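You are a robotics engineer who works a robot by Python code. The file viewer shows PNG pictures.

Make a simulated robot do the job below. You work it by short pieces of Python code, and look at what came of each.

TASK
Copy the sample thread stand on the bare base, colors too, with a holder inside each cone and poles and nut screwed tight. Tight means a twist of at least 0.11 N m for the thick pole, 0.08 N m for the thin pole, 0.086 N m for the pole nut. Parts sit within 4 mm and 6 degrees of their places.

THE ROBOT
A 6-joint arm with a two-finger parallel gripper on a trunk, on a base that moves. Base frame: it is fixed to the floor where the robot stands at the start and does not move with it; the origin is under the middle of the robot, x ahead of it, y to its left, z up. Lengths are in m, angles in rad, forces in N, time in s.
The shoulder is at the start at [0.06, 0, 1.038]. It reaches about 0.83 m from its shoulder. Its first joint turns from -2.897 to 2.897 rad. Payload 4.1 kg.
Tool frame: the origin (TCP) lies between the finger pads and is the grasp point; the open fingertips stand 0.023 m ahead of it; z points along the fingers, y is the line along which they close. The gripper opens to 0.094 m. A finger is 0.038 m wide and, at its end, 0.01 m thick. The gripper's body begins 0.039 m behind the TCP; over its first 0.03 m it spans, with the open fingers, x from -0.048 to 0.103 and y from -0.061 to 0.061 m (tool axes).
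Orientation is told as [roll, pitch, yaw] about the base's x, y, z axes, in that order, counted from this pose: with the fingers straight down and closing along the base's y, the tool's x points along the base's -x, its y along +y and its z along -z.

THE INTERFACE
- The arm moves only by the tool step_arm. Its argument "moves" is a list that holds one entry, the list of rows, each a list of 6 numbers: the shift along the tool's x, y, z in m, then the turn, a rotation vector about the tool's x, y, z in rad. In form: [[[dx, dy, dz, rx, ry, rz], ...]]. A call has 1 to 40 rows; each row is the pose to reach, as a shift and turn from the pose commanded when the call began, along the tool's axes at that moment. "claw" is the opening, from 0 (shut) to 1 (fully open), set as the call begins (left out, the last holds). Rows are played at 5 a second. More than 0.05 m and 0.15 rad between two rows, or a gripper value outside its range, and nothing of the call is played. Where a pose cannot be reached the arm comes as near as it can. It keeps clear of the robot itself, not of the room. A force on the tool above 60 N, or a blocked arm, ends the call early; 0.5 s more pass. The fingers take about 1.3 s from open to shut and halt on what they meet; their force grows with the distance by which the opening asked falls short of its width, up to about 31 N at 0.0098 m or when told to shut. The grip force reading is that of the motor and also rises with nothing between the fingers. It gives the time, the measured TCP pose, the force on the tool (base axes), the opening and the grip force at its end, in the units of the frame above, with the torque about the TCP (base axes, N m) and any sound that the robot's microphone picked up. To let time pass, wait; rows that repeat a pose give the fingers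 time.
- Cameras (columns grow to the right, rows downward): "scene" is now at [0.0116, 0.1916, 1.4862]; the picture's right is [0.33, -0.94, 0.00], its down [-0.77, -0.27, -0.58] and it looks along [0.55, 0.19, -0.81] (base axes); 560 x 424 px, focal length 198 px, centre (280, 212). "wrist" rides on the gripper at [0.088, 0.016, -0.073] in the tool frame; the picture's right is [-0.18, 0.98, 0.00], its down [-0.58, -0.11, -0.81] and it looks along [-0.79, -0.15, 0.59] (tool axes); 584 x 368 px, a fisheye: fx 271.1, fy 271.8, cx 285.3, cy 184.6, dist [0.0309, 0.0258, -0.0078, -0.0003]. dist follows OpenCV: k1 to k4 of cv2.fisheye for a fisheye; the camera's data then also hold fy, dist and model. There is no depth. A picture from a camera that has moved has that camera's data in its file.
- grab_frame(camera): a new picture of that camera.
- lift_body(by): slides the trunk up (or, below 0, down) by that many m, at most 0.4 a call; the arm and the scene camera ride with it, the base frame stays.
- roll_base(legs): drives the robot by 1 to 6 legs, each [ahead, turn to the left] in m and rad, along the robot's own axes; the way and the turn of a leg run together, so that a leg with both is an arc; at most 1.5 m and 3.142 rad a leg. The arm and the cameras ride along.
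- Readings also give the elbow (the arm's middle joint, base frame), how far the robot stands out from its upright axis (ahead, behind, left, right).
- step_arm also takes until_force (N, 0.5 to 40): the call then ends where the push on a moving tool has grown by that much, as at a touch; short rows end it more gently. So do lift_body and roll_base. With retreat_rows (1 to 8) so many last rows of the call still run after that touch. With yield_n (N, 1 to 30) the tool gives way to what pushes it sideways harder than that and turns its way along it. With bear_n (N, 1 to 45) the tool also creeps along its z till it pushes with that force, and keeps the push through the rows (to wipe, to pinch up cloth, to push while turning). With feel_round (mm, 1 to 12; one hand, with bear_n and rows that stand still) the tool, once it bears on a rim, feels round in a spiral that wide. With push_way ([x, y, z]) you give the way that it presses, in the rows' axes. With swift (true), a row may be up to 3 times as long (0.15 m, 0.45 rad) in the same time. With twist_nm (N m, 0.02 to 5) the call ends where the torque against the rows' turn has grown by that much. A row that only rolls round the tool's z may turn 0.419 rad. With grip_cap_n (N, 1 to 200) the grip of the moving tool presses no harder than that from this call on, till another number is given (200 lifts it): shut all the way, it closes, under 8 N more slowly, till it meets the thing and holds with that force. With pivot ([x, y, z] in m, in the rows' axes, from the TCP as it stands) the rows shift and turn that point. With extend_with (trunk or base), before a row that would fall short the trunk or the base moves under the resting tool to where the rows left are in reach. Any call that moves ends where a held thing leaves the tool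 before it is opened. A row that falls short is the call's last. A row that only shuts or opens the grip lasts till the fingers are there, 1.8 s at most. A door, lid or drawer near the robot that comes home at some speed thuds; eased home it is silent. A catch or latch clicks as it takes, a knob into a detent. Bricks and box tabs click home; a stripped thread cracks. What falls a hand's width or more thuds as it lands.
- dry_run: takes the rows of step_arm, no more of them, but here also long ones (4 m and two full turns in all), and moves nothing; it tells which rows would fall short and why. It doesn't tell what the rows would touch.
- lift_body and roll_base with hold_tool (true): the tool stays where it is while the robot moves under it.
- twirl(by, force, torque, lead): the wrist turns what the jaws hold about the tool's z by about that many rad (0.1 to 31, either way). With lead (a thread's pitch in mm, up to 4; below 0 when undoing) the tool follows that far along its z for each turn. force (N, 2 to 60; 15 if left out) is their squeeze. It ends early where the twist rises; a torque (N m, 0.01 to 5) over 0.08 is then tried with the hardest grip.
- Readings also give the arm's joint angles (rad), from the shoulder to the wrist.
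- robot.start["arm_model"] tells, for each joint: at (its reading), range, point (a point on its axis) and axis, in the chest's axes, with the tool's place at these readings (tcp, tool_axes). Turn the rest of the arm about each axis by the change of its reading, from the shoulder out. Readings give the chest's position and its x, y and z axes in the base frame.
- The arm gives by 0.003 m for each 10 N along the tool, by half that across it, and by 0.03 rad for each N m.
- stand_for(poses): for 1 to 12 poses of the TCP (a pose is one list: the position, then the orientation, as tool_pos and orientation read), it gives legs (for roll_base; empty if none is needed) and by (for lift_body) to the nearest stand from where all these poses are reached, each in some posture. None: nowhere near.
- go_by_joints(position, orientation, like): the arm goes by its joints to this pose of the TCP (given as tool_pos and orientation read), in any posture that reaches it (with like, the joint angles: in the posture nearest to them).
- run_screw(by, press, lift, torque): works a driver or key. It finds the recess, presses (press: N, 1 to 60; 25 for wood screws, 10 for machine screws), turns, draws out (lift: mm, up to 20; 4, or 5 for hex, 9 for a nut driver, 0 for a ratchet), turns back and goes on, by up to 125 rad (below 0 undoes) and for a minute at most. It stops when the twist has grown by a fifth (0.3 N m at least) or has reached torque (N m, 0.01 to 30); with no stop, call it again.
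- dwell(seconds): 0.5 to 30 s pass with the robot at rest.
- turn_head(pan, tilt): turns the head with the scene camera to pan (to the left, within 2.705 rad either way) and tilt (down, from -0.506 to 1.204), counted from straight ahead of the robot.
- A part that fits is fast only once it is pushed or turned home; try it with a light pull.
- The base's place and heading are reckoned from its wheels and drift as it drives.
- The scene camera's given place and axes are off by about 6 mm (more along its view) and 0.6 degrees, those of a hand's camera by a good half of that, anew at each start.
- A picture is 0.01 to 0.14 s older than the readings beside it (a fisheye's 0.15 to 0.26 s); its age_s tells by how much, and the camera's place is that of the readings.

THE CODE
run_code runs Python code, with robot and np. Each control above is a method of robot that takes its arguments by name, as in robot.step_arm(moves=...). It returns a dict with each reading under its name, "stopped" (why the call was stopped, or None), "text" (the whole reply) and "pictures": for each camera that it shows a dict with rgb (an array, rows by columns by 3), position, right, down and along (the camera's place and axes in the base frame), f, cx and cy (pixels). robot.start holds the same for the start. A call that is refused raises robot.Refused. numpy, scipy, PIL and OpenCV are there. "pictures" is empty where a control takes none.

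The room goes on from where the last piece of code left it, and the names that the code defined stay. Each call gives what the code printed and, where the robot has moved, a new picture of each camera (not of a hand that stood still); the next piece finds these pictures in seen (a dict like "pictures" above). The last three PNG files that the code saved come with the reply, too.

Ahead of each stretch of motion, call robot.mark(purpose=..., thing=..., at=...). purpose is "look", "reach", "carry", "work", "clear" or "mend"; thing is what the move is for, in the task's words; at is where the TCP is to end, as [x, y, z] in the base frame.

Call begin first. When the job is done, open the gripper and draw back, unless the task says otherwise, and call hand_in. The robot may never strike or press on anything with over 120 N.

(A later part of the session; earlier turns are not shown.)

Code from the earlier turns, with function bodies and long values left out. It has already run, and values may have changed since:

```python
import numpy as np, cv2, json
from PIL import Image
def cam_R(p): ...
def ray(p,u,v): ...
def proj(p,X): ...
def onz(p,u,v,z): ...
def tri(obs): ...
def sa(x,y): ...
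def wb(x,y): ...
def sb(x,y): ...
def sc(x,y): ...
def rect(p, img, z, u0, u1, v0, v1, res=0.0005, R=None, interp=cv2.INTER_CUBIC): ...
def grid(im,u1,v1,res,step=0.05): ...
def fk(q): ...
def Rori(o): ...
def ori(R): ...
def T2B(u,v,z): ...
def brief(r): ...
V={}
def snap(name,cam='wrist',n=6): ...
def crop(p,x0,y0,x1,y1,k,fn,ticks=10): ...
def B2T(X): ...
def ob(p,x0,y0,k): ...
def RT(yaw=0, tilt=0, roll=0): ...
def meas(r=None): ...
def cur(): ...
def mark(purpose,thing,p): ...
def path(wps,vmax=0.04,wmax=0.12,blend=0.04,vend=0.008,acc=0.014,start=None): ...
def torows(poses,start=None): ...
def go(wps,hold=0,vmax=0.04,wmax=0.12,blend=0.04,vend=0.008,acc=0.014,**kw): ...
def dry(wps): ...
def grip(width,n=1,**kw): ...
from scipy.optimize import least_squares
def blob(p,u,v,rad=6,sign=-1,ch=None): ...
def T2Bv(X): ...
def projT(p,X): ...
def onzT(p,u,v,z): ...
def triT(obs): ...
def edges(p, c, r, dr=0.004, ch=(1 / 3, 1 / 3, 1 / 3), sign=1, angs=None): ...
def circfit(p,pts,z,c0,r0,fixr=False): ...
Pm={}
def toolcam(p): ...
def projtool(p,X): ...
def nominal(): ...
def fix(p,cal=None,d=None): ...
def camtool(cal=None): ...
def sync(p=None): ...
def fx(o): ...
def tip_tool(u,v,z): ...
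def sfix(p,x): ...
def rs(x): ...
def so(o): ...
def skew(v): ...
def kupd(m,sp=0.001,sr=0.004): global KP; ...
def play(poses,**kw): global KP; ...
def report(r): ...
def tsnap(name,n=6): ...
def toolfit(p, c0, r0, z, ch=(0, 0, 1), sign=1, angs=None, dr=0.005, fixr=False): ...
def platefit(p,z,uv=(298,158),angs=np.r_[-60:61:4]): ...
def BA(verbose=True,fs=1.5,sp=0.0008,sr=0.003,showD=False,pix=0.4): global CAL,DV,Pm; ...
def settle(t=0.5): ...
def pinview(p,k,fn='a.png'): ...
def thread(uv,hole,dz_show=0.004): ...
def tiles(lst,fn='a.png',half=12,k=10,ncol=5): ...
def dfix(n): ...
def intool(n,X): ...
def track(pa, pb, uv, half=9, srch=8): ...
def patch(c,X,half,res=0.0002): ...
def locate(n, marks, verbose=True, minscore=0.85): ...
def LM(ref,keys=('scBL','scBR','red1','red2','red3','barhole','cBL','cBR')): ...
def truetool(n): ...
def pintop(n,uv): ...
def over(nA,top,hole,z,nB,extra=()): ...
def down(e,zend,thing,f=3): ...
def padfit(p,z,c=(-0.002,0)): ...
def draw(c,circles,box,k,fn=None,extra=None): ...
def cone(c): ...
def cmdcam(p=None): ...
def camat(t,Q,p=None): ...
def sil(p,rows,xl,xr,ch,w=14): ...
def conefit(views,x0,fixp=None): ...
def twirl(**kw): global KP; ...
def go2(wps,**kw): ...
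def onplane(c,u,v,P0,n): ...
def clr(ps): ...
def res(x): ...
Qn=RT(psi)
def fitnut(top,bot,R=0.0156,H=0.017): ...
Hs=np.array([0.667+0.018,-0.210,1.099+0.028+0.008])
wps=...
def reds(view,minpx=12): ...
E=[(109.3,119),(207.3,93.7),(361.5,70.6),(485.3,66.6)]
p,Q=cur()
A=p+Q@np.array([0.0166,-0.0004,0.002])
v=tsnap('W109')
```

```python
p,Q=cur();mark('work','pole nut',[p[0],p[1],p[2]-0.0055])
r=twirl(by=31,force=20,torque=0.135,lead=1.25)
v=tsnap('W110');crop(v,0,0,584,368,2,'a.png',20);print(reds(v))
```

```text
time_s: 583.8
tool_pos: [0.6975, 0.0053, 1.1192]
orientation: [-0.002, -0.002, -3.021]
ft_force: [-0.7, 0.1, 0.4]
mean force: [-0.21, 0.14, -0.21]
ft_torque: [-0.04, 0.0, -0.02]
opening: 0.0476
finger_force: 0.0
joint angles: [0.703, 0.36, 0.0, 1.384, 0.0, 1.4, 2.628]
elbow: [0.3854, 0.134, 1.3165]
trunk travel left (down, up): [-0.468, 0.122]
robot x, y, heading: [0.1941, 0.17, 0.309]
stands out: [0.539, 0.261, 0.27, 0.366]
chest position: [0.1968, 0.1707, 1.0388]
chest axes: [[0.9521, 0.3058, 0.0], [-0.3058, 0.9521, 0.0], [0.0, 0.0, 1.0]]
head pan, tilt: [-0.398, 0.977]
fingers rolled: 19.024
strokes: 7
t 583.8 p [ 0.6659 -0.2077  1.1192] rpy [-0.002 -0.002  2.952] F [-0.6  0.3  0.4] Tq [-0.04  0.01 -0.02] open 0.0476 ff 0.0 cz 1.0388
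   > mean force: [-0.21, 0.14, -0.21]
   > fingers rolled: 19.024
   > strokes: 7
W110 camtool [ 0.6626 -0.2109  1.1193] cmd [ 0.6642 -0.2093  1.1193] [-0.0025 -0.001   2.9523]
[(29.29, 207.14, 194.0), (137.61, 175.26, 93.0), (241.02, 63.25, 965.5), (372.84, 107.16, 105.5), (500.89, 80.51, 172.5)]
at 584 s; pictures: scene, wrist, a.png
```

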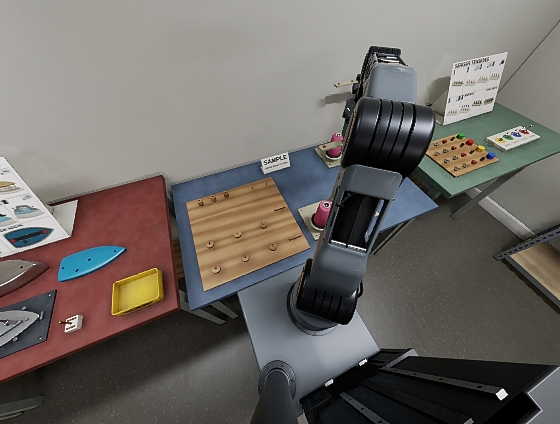

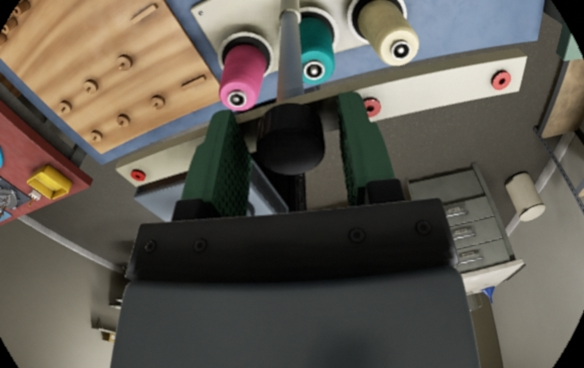

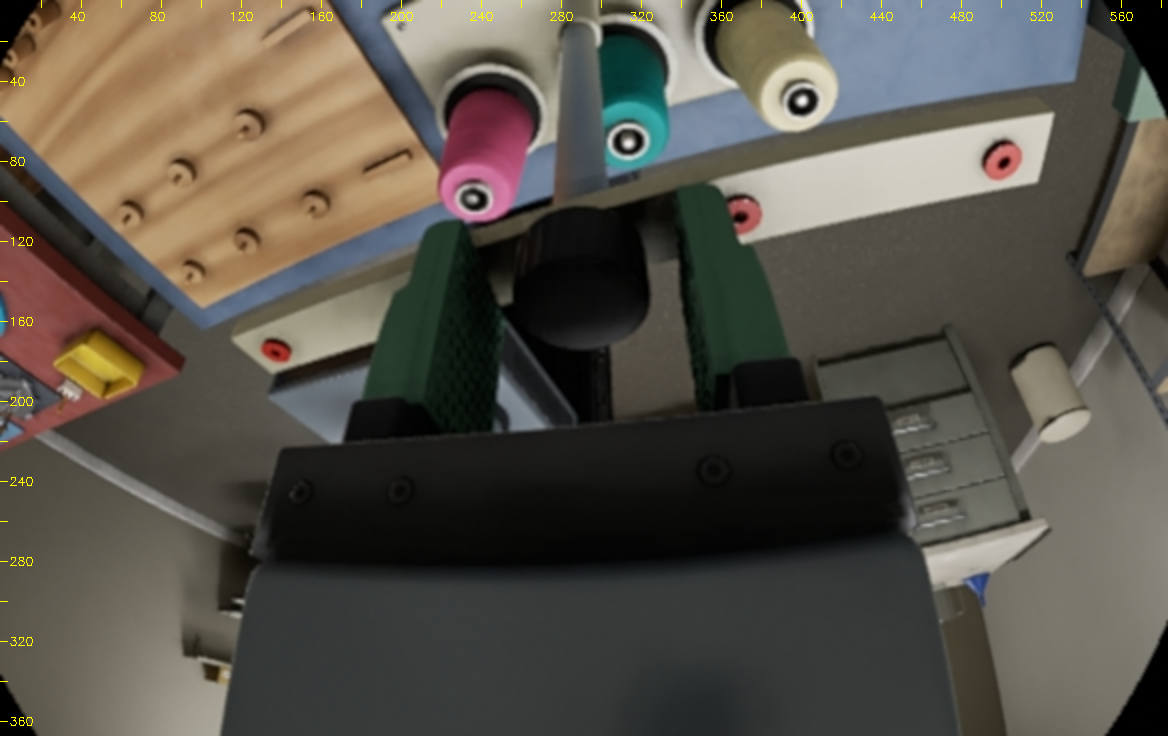

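```python
def barfit(a,b):
    p,Q=meas()
    from scipy.optimize import brentq
    z=brentq(lambda z:np.linalg.norm(tip_tool(*a,z)-tip_tool(*b,z))-0.2202,0.0,0.3)
    A_,B_=tip_tool(*a,z),tip_tool(*b,z);d=Q@(A_-B_)
    print('eyelet z',round(z,4),'mid',((A_+B_)/2).round(4),'angle',round(np.degrees(np.arctan2(d[1],d[0]))%180,2))
barfit((137.6,175.2),(500.9,80.5))
im=V['W110']['rgb'].astype(float);vv=dict(v);vv['rgb']=(255*(im/255)**0.55).astype(np.uint8);crop(vv,240,80,350,190,8,'a.png');
```

```text
eyelet z 0.0272 mid [-0.0025  0.0006  0.0272] angle 89.23
at 584 s; pictures: a.png
```

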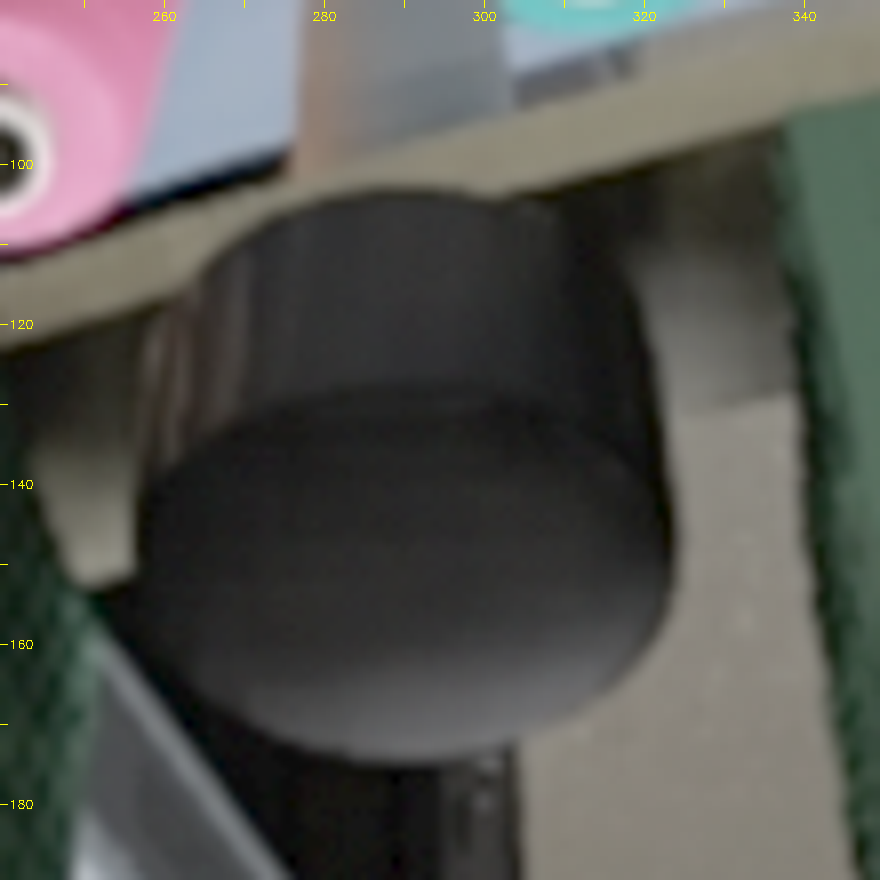

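```python
p,Q=cur();mark('work','pole nut',[p[0],p[1],p[2]-0.001])
r=twirl(by=15,force=20,torque=0.135,lead=1.25)
v=tsnap('W111');crop(v,0,0,584,368,2,'a.png',20);print(reds(v))
```

```text
time_s: 618.0
tool_pos: [0.6967, 0.005, 1.1175]
orientation: [0.004, -0.003, -1.981]
ft_force: [0.1, 0.0, 0.1]
mean force: [0.19, 0.09, 0.06]
ft_torque: [0.01, -0.02, 0.01]
opening: 0.0472
finger_force: 0.0
joint angles: [0.702, 0.353, 0.0, 1.4, -0.003, 1.386, 1.592]
elbow: [0.383, 0.1321, 1.3187]
trunk travel left (down, up): [-0.468, 0.122]
robot x, y, heading: [0.1941, 0.17, 0.309]
stands out: [0.525, 0.261, 0.27, 0.362]
chest position: [0.1968, 0.1707, 1.0388]
chest axes: [[0.9521, 0.3057, 0.0], [-0.3057, 0.9521, 0.0], [0.0, 0.0, 1.0]]
head pan, tilt: [-0.398, 0.977]
fingers rolled: 5.411
strokes: 4
stopped: the twist at the wrist rose to the torque asked for
t 618.0 p [ 0.665  -0.2078  1.1175] rpy [ 0.004 -0.003 -2.291] F [ 0.1 -0.   0.1] Tq [ 0.   -0.02  0.01] open 0.0472 ff 0.0 cz 1.0388
   > mean force: [0.19, 0.09, 0.06]
   > fingers rolled: 5.411
   > strokes: 4
   > stopped: the twist at the wrist rose to the torque asked for
W111 camtool [ 0.6654 -0.2113  1.117 ] cmd [ 0.6652 -0.2095  1.1172] [ 0.0033 -0.0032 -2.2911]
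[(80.35, 15.99, 391.5), (192.71, 3.44, 174.0), (221.17, 89.76, 269.5), (486.45, 194.0, 14.0), (494.83, 206.89, 46.5)]
at 618 s; pictures: scene, wrist, a.png
```

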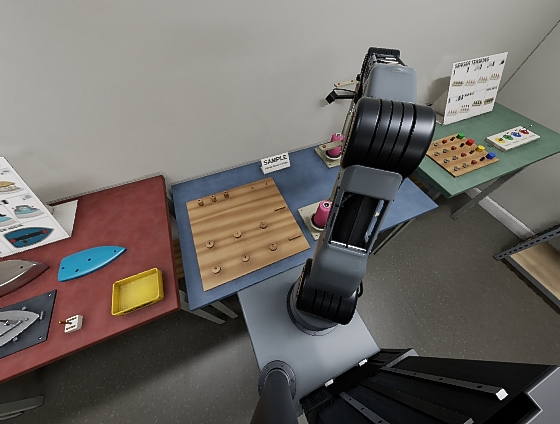

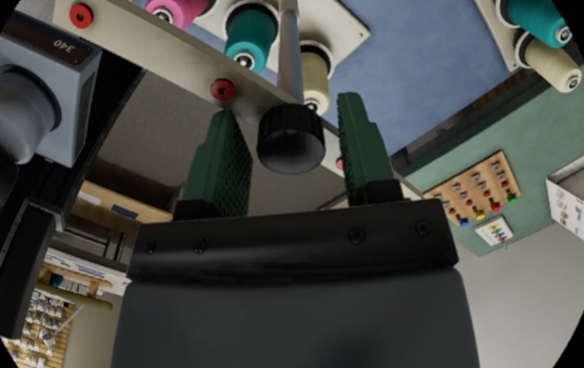

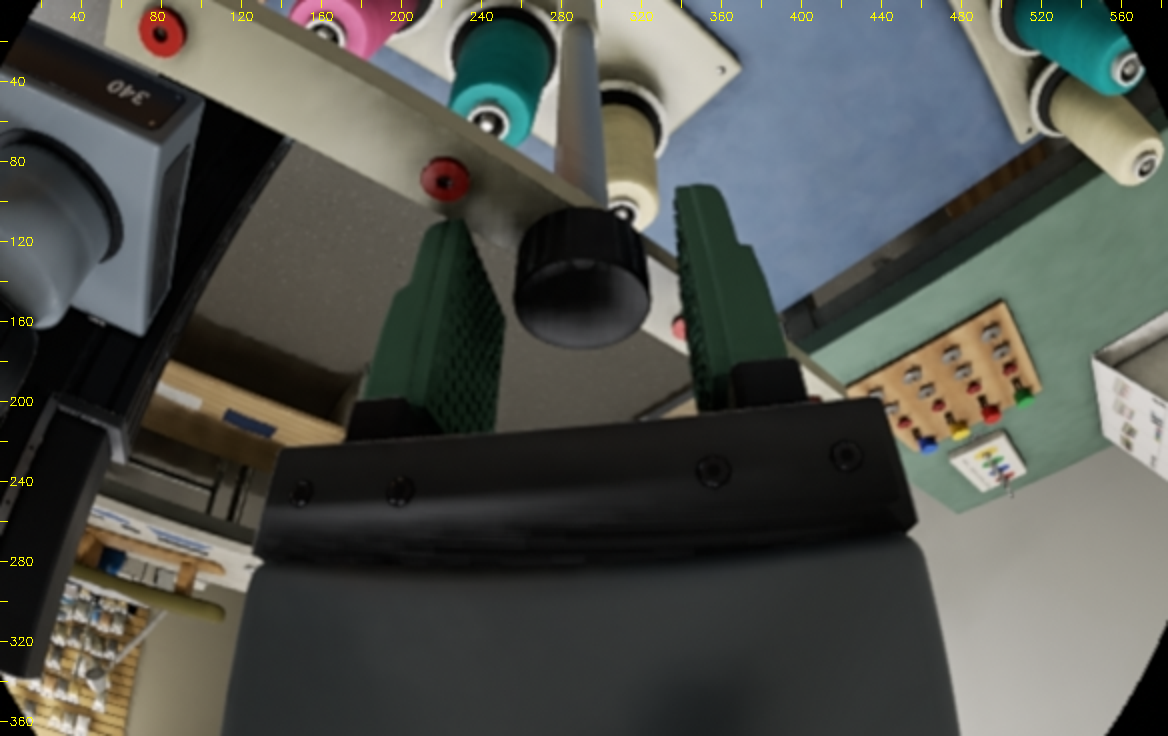

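```python
p,Q=meas()
for z in (0.025,0.0255,0.026):
    A_,B_=tip_tool(80.35,16.0,z),tip_tool(222,89.7,z);d=Q@(A_-B_);print(z,A_,B_,np.linalg.norm(d),np.degrees(np.arctan2(d[1],d[0])))
vv=dict(v);vv['rgb']=(255*(v['rgb']/255.)**0.55).astype(np.uint8);crop(vv,230,70,360,190,7,'a.png')
Hc=np.array([0.66,0.20,1.15])
wps=[([p[0],p[1],1.165],RT(-2.291)),([0.665,-0.05,1.175],RT(-1.9)),(Hc,RT(-1.57))];dry(wps)
```

```text
0.025 [ 0.0807 -0.0714  0.025 ] [ 0.0277 -0.0256  0.025 ] 0.07011200142009158 89.53189447044826
0.0255 [ 0.0807 -0.0718  0.0255] [ 0.0274 -0.0258  0.0255] 0.07046054081196623 89.53189447044826
0.026 [ 0.0807 -0.0722  0.026 ] [ 0.0271 -0.026   0.026 ] 0.07080908020384086 89.53189447044828
every row is in reach
at 618 s; pictures: scene, wrist, a.png
```

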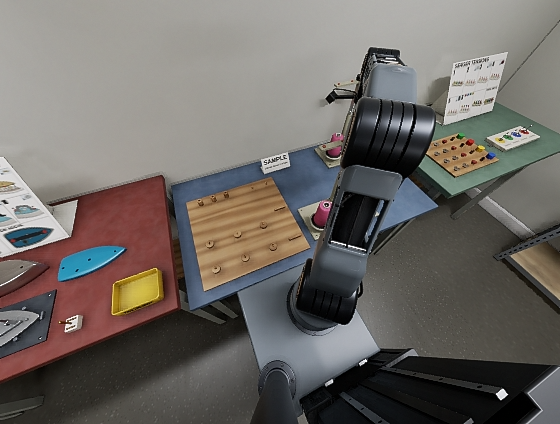

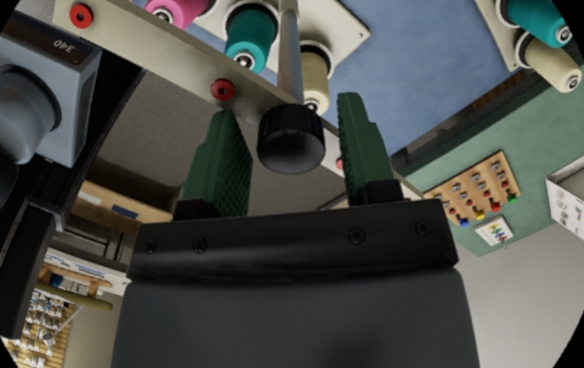

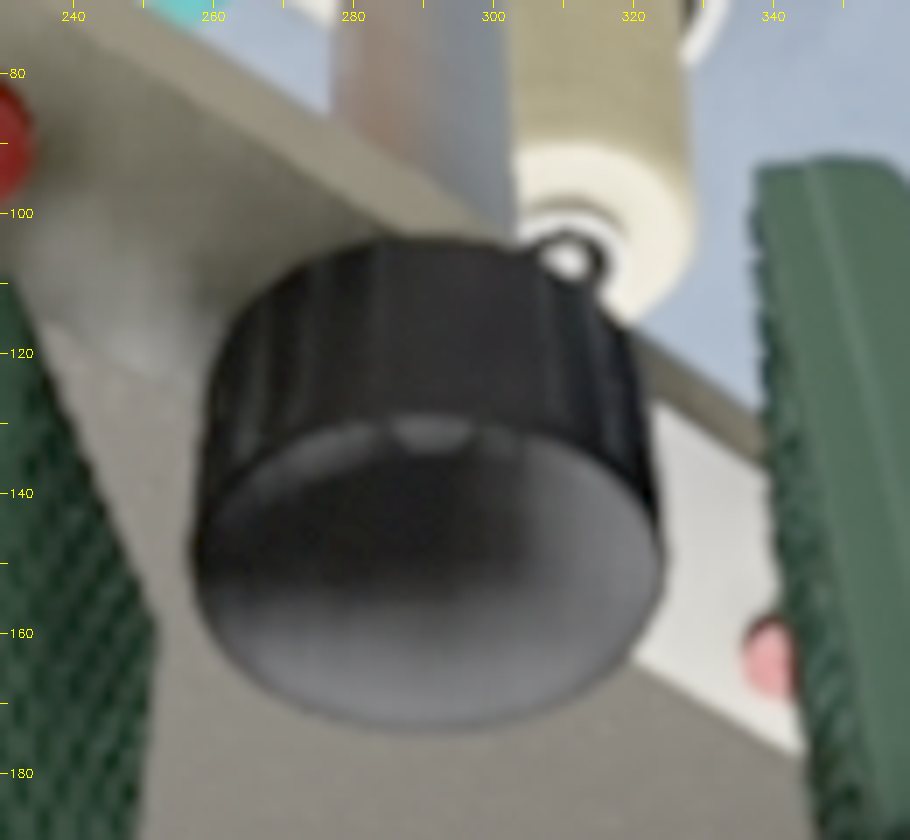

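```python
p,Q=cur()
Hc=np.array([0.64,0.19,1.12])
wps=[([p[0],p[1],1.17],RT(-2.291)),([0.66,-0.03,1.175],RT(-1.5)),(Hc,RT(-0.6))];dry(wps)
mark('clear','pole nut',Hc)
go(wps,vmax=0.04,blend=0.03,claw=1.0)
settle()
v=tsnap('W112');s=snap('S112','scene',10)
crop(s,290,60,430,250,6,'a.png');crop(v,0,0,260,300,4,'b.png')
```

```text
every row is in reach
t 622.0 p [0.6404 0.1924 1.1201] rpy [ 0.002 -0.005 -0.597] F [-0.   0.3  0.1] Tq [-0.01  0.    0.02] open 0.0938 ff 0.1 cz 1.0388
t 622.5 p [0.6405 0.1921 1.1203] rpy [ 0.003 -0.004 -0.597] F [-0.9 -0.5 -0.2] Tq [ 0.01 -0.01  0.  ] open 0.0938 ff 0.1 cz 1.0388
   > mean force: [-0.03, -0.45, -0.37]
W112 camtool [0.6395 0.1914 1.1202] cmd [0.64   0.1916 1.1201] [ 0.0013 -0.0026 -0.5991]
at 623 s; pictures: scene, wrist, a.png, b.png
```

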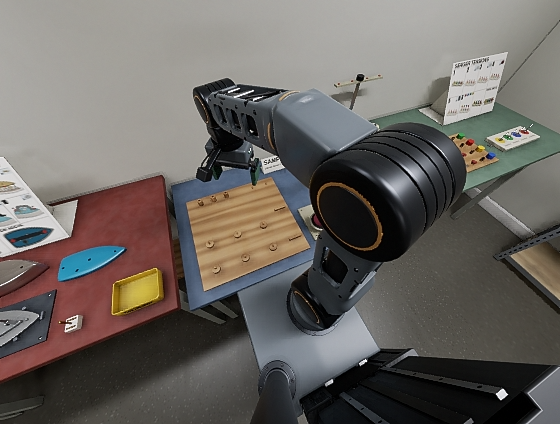

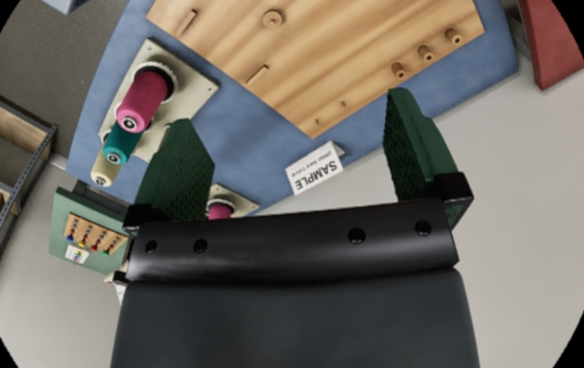

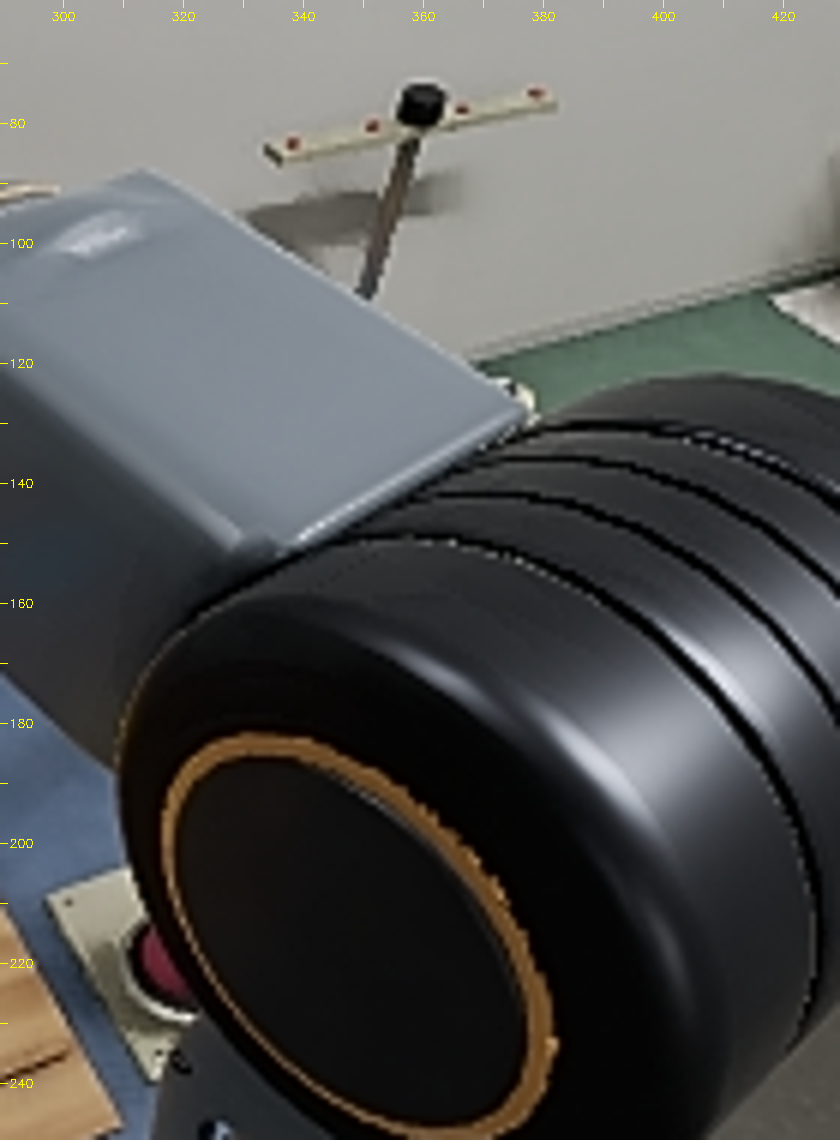

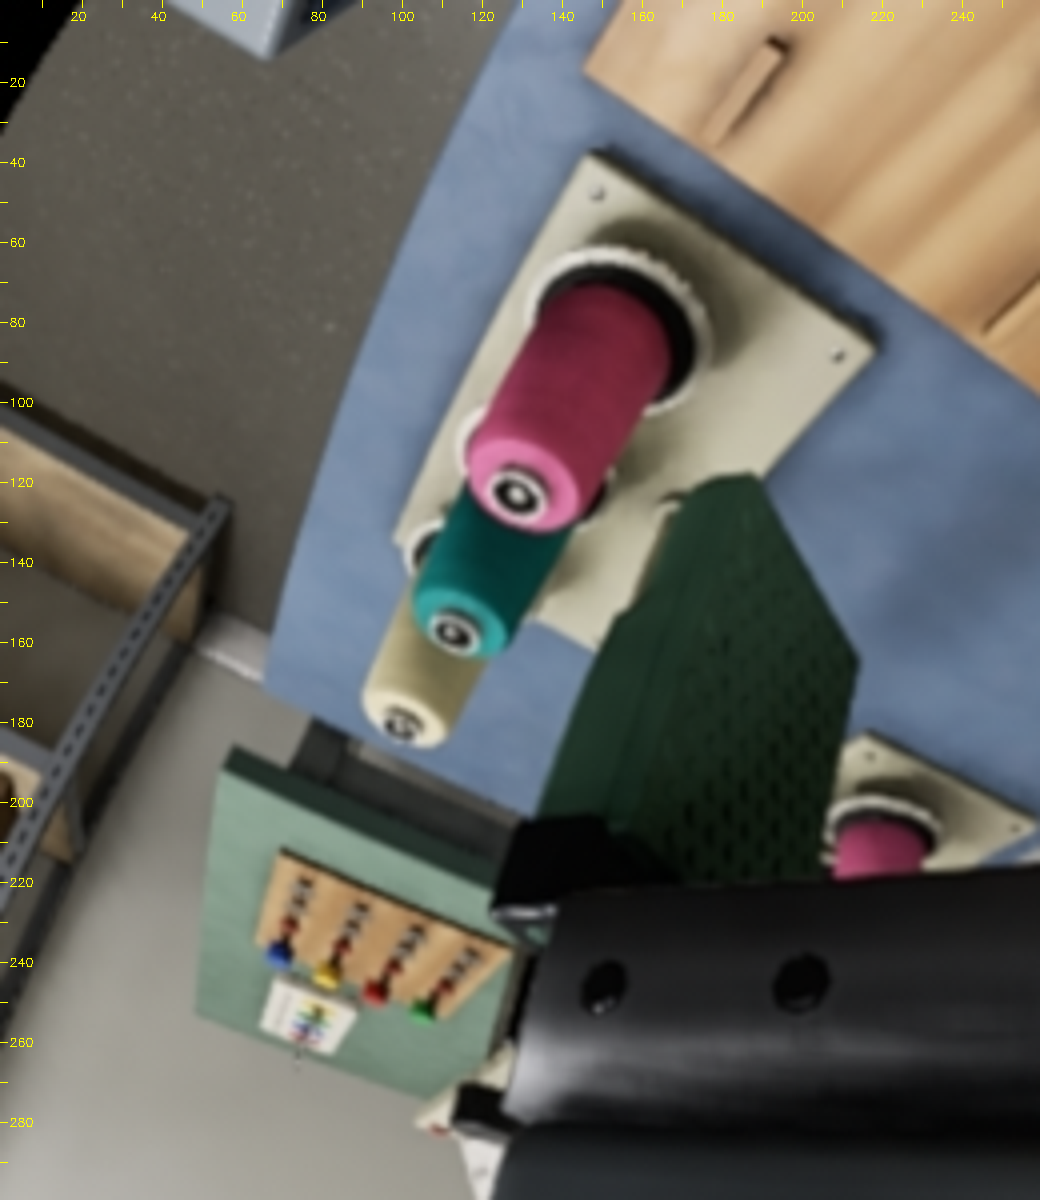

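```python
c=fix(v)
print('expected far eyelet',projT(c,np.array([0.6645,-0.3195,1.091])),'seen about (109.5,282)')
a=crop(V['W110'],200,0,440,130,5,'tmp.bmp');b=crop(V['W102'],400,10,520,190,5,'tmp.bmp');c_=crop(V['W112'],80,30,200,200,5,'tmp.bmp')
Image.fromarray(a).save('a.png');Image.fromarray(np.hstack([b[:850],c_])).save('b.png')
c110=fix(V['W110'])
for nm,q1,q2 in [('pink',(236.3,99),(129,123)),('teal',(313.7,70.3),(113,157.3)),('cream',(400.3,49.7),(100.7,180.3))]:
    print(nm,triT([(c110,*q1),(c,*q2)]))
c102=fix(V['W102']);c96=fix(V['W96'])
for nm,q1,q2 in [('sample teal',(467,138.7),(166.5,186)),('sample cream',(450.5,175.5),(123,191.3))]:
    print(nm,triT([(c102,*q1),(c96,*q2)]))
```

```text
expected far eyelet [109.8786 281.8963] seen about (109.5,282)
pink (array([ 0.5741, -0.0995,  0.8966]), array([0.0022, 0.0022]))
teal (array([ 0.5776, -0.209 ,  0.8963]), array([0.002, 0.002]))
cream (array([ 0.5746, -0.3181,  0.8942]), array([0.003, 0.003]))
sample teal (array([ 0.9086, -0.4686,  0.911 ]), array([0.001, 0.001]))
sample cream (array([ 0.9073, -0.5716,  0.9109]), array([0.0003, 0.0003]))
at 623 s; pictures: a.png, b.png
```

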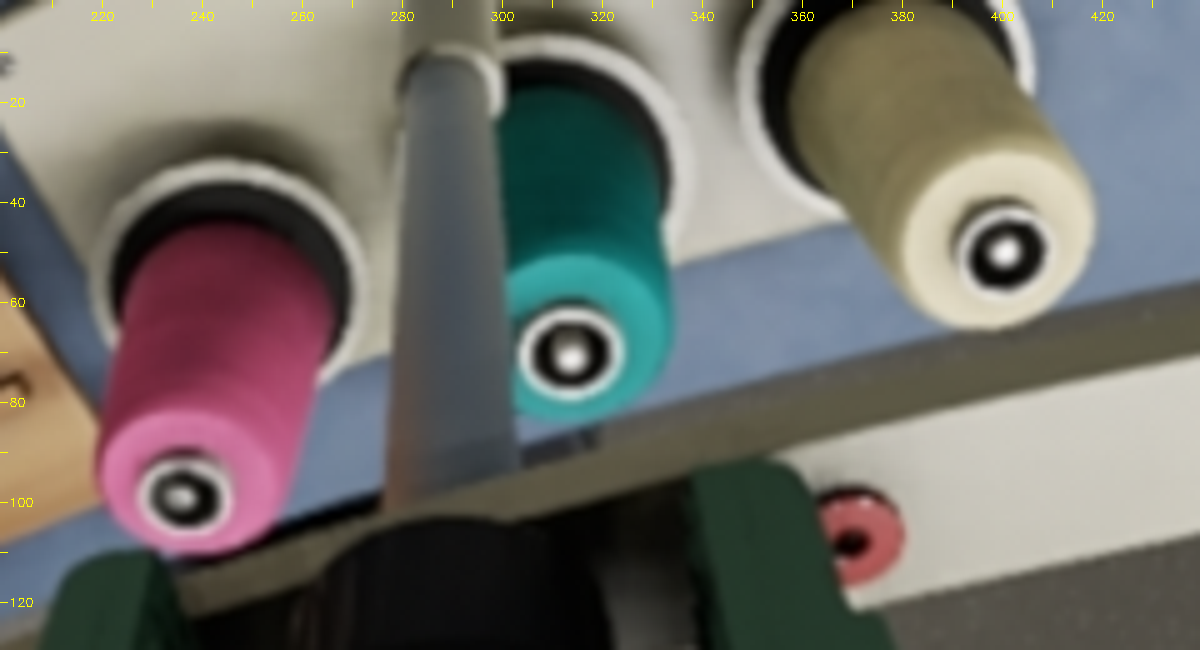

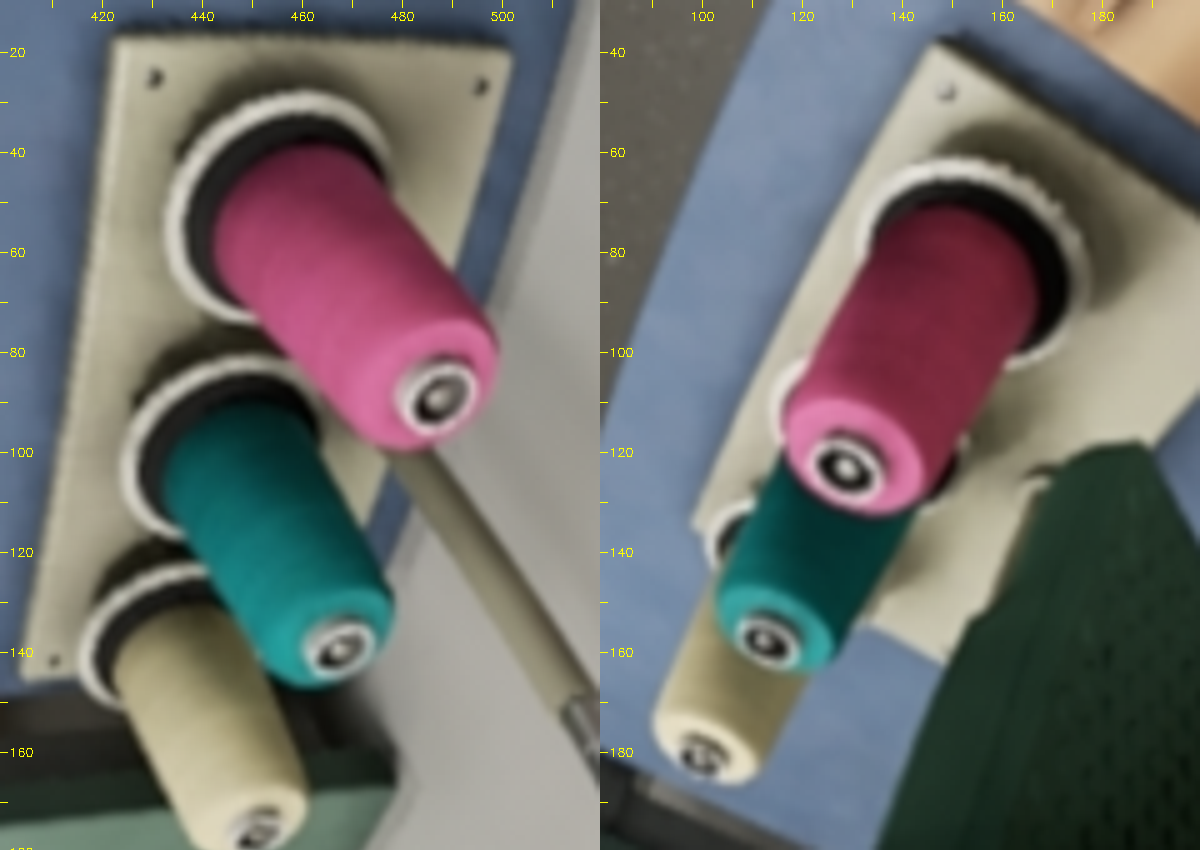

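```python
def circ(c,pts,z,R=None):
    P=np.array([onzT(c,*q,z)[:2] for q in pts])
    f=lambda x:(np.linalg.norm(P-x[:2],axis=1)-(R or x[2]))*1e3
    o=least_squares(f,[*P.mean(0),0.04],x_scale=0.001);return o.x,np.abs(o.fun).max()
T=lambda L:[(200+x/5-.4,y/5-.4) for x,y in L]
pl={'pink':T([(92,290),(110,222),(160,176),(225,160),(295,178),(348,225),(368,290),(355,345),(325,382),(105,340)]),
    'teal':T([(510,37),(560,35),(625,58),(675,110),(694,170),(685,215),(672,240)]),
    'cream':T([(770,5),(745,45),(737,90),(752,145),(790,190),(835,215),(1015,10),(1033,55),(1034,90)])}
tp={'pink':T([(184,495)])[0],'teal':T([(571,354)])[0],'cream':T([(1003,250)])[0]}
for zpl in (0.778,0.782):
  for k in pl:
    x,e=circ(c110,pl[k],zpl);t=onzT(c110,*tp[k],0.896);print(zpl,k,x.round(4),round(e,2),'top',t[:2].round(4),'top-plate mm',((t[:2]-x[:2])*1e3).round(1))
print('scBL in W110',onzT(c110,200.3,13,0.7517),Pm['scBL'])
print('pole joint',onzT(c110,289.7,17.5,0.930))
```

```text
0.778 pink [ 0.5725 -0.0981  0.0471] 0.87 top [ 0.5719 -0.1   ] top-plate mm [-0.6 -1.9]
0.778 teal [ 0.5726 -0.2069  0.0485] 0.54 top [ 0.5751 -0.2095] top-plate mm [ 2.6 -2.6]
0.778 cream [ 0.5709 -0.3205  0.047 ] 0.75 top [ 0.5725 -0.3188] top-plate mm [1.6 1.7]
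0.782 pink [ 0.5742 -0.0995  0.0467] 0.86 top [ 0.5719 -0.1   ] top-plate mm [-2.3 -0.5]
0.782 teal [ 0.5742 -0.2073  0.048 ] 0.53 top [ 0.5751 -0.2095] top-plate mm [ 0.9 -2.2]
0.782 cream [ 0.5726 -0.3198  0.0465] 0.74 top [ 0.5725 -0.3188] top-plate mm [-0.1  1. ]
scBL in W110 [ 0.6694 -0.0595  0.7517] [ 0.6775 -0.0598  0.7517]
pole joint [ 0.6602 -0.2103  0.93  ]
at 623 s; pictures: none, as the robot has not moved
```

Request:
hand_in()

```text
Handed in.
```

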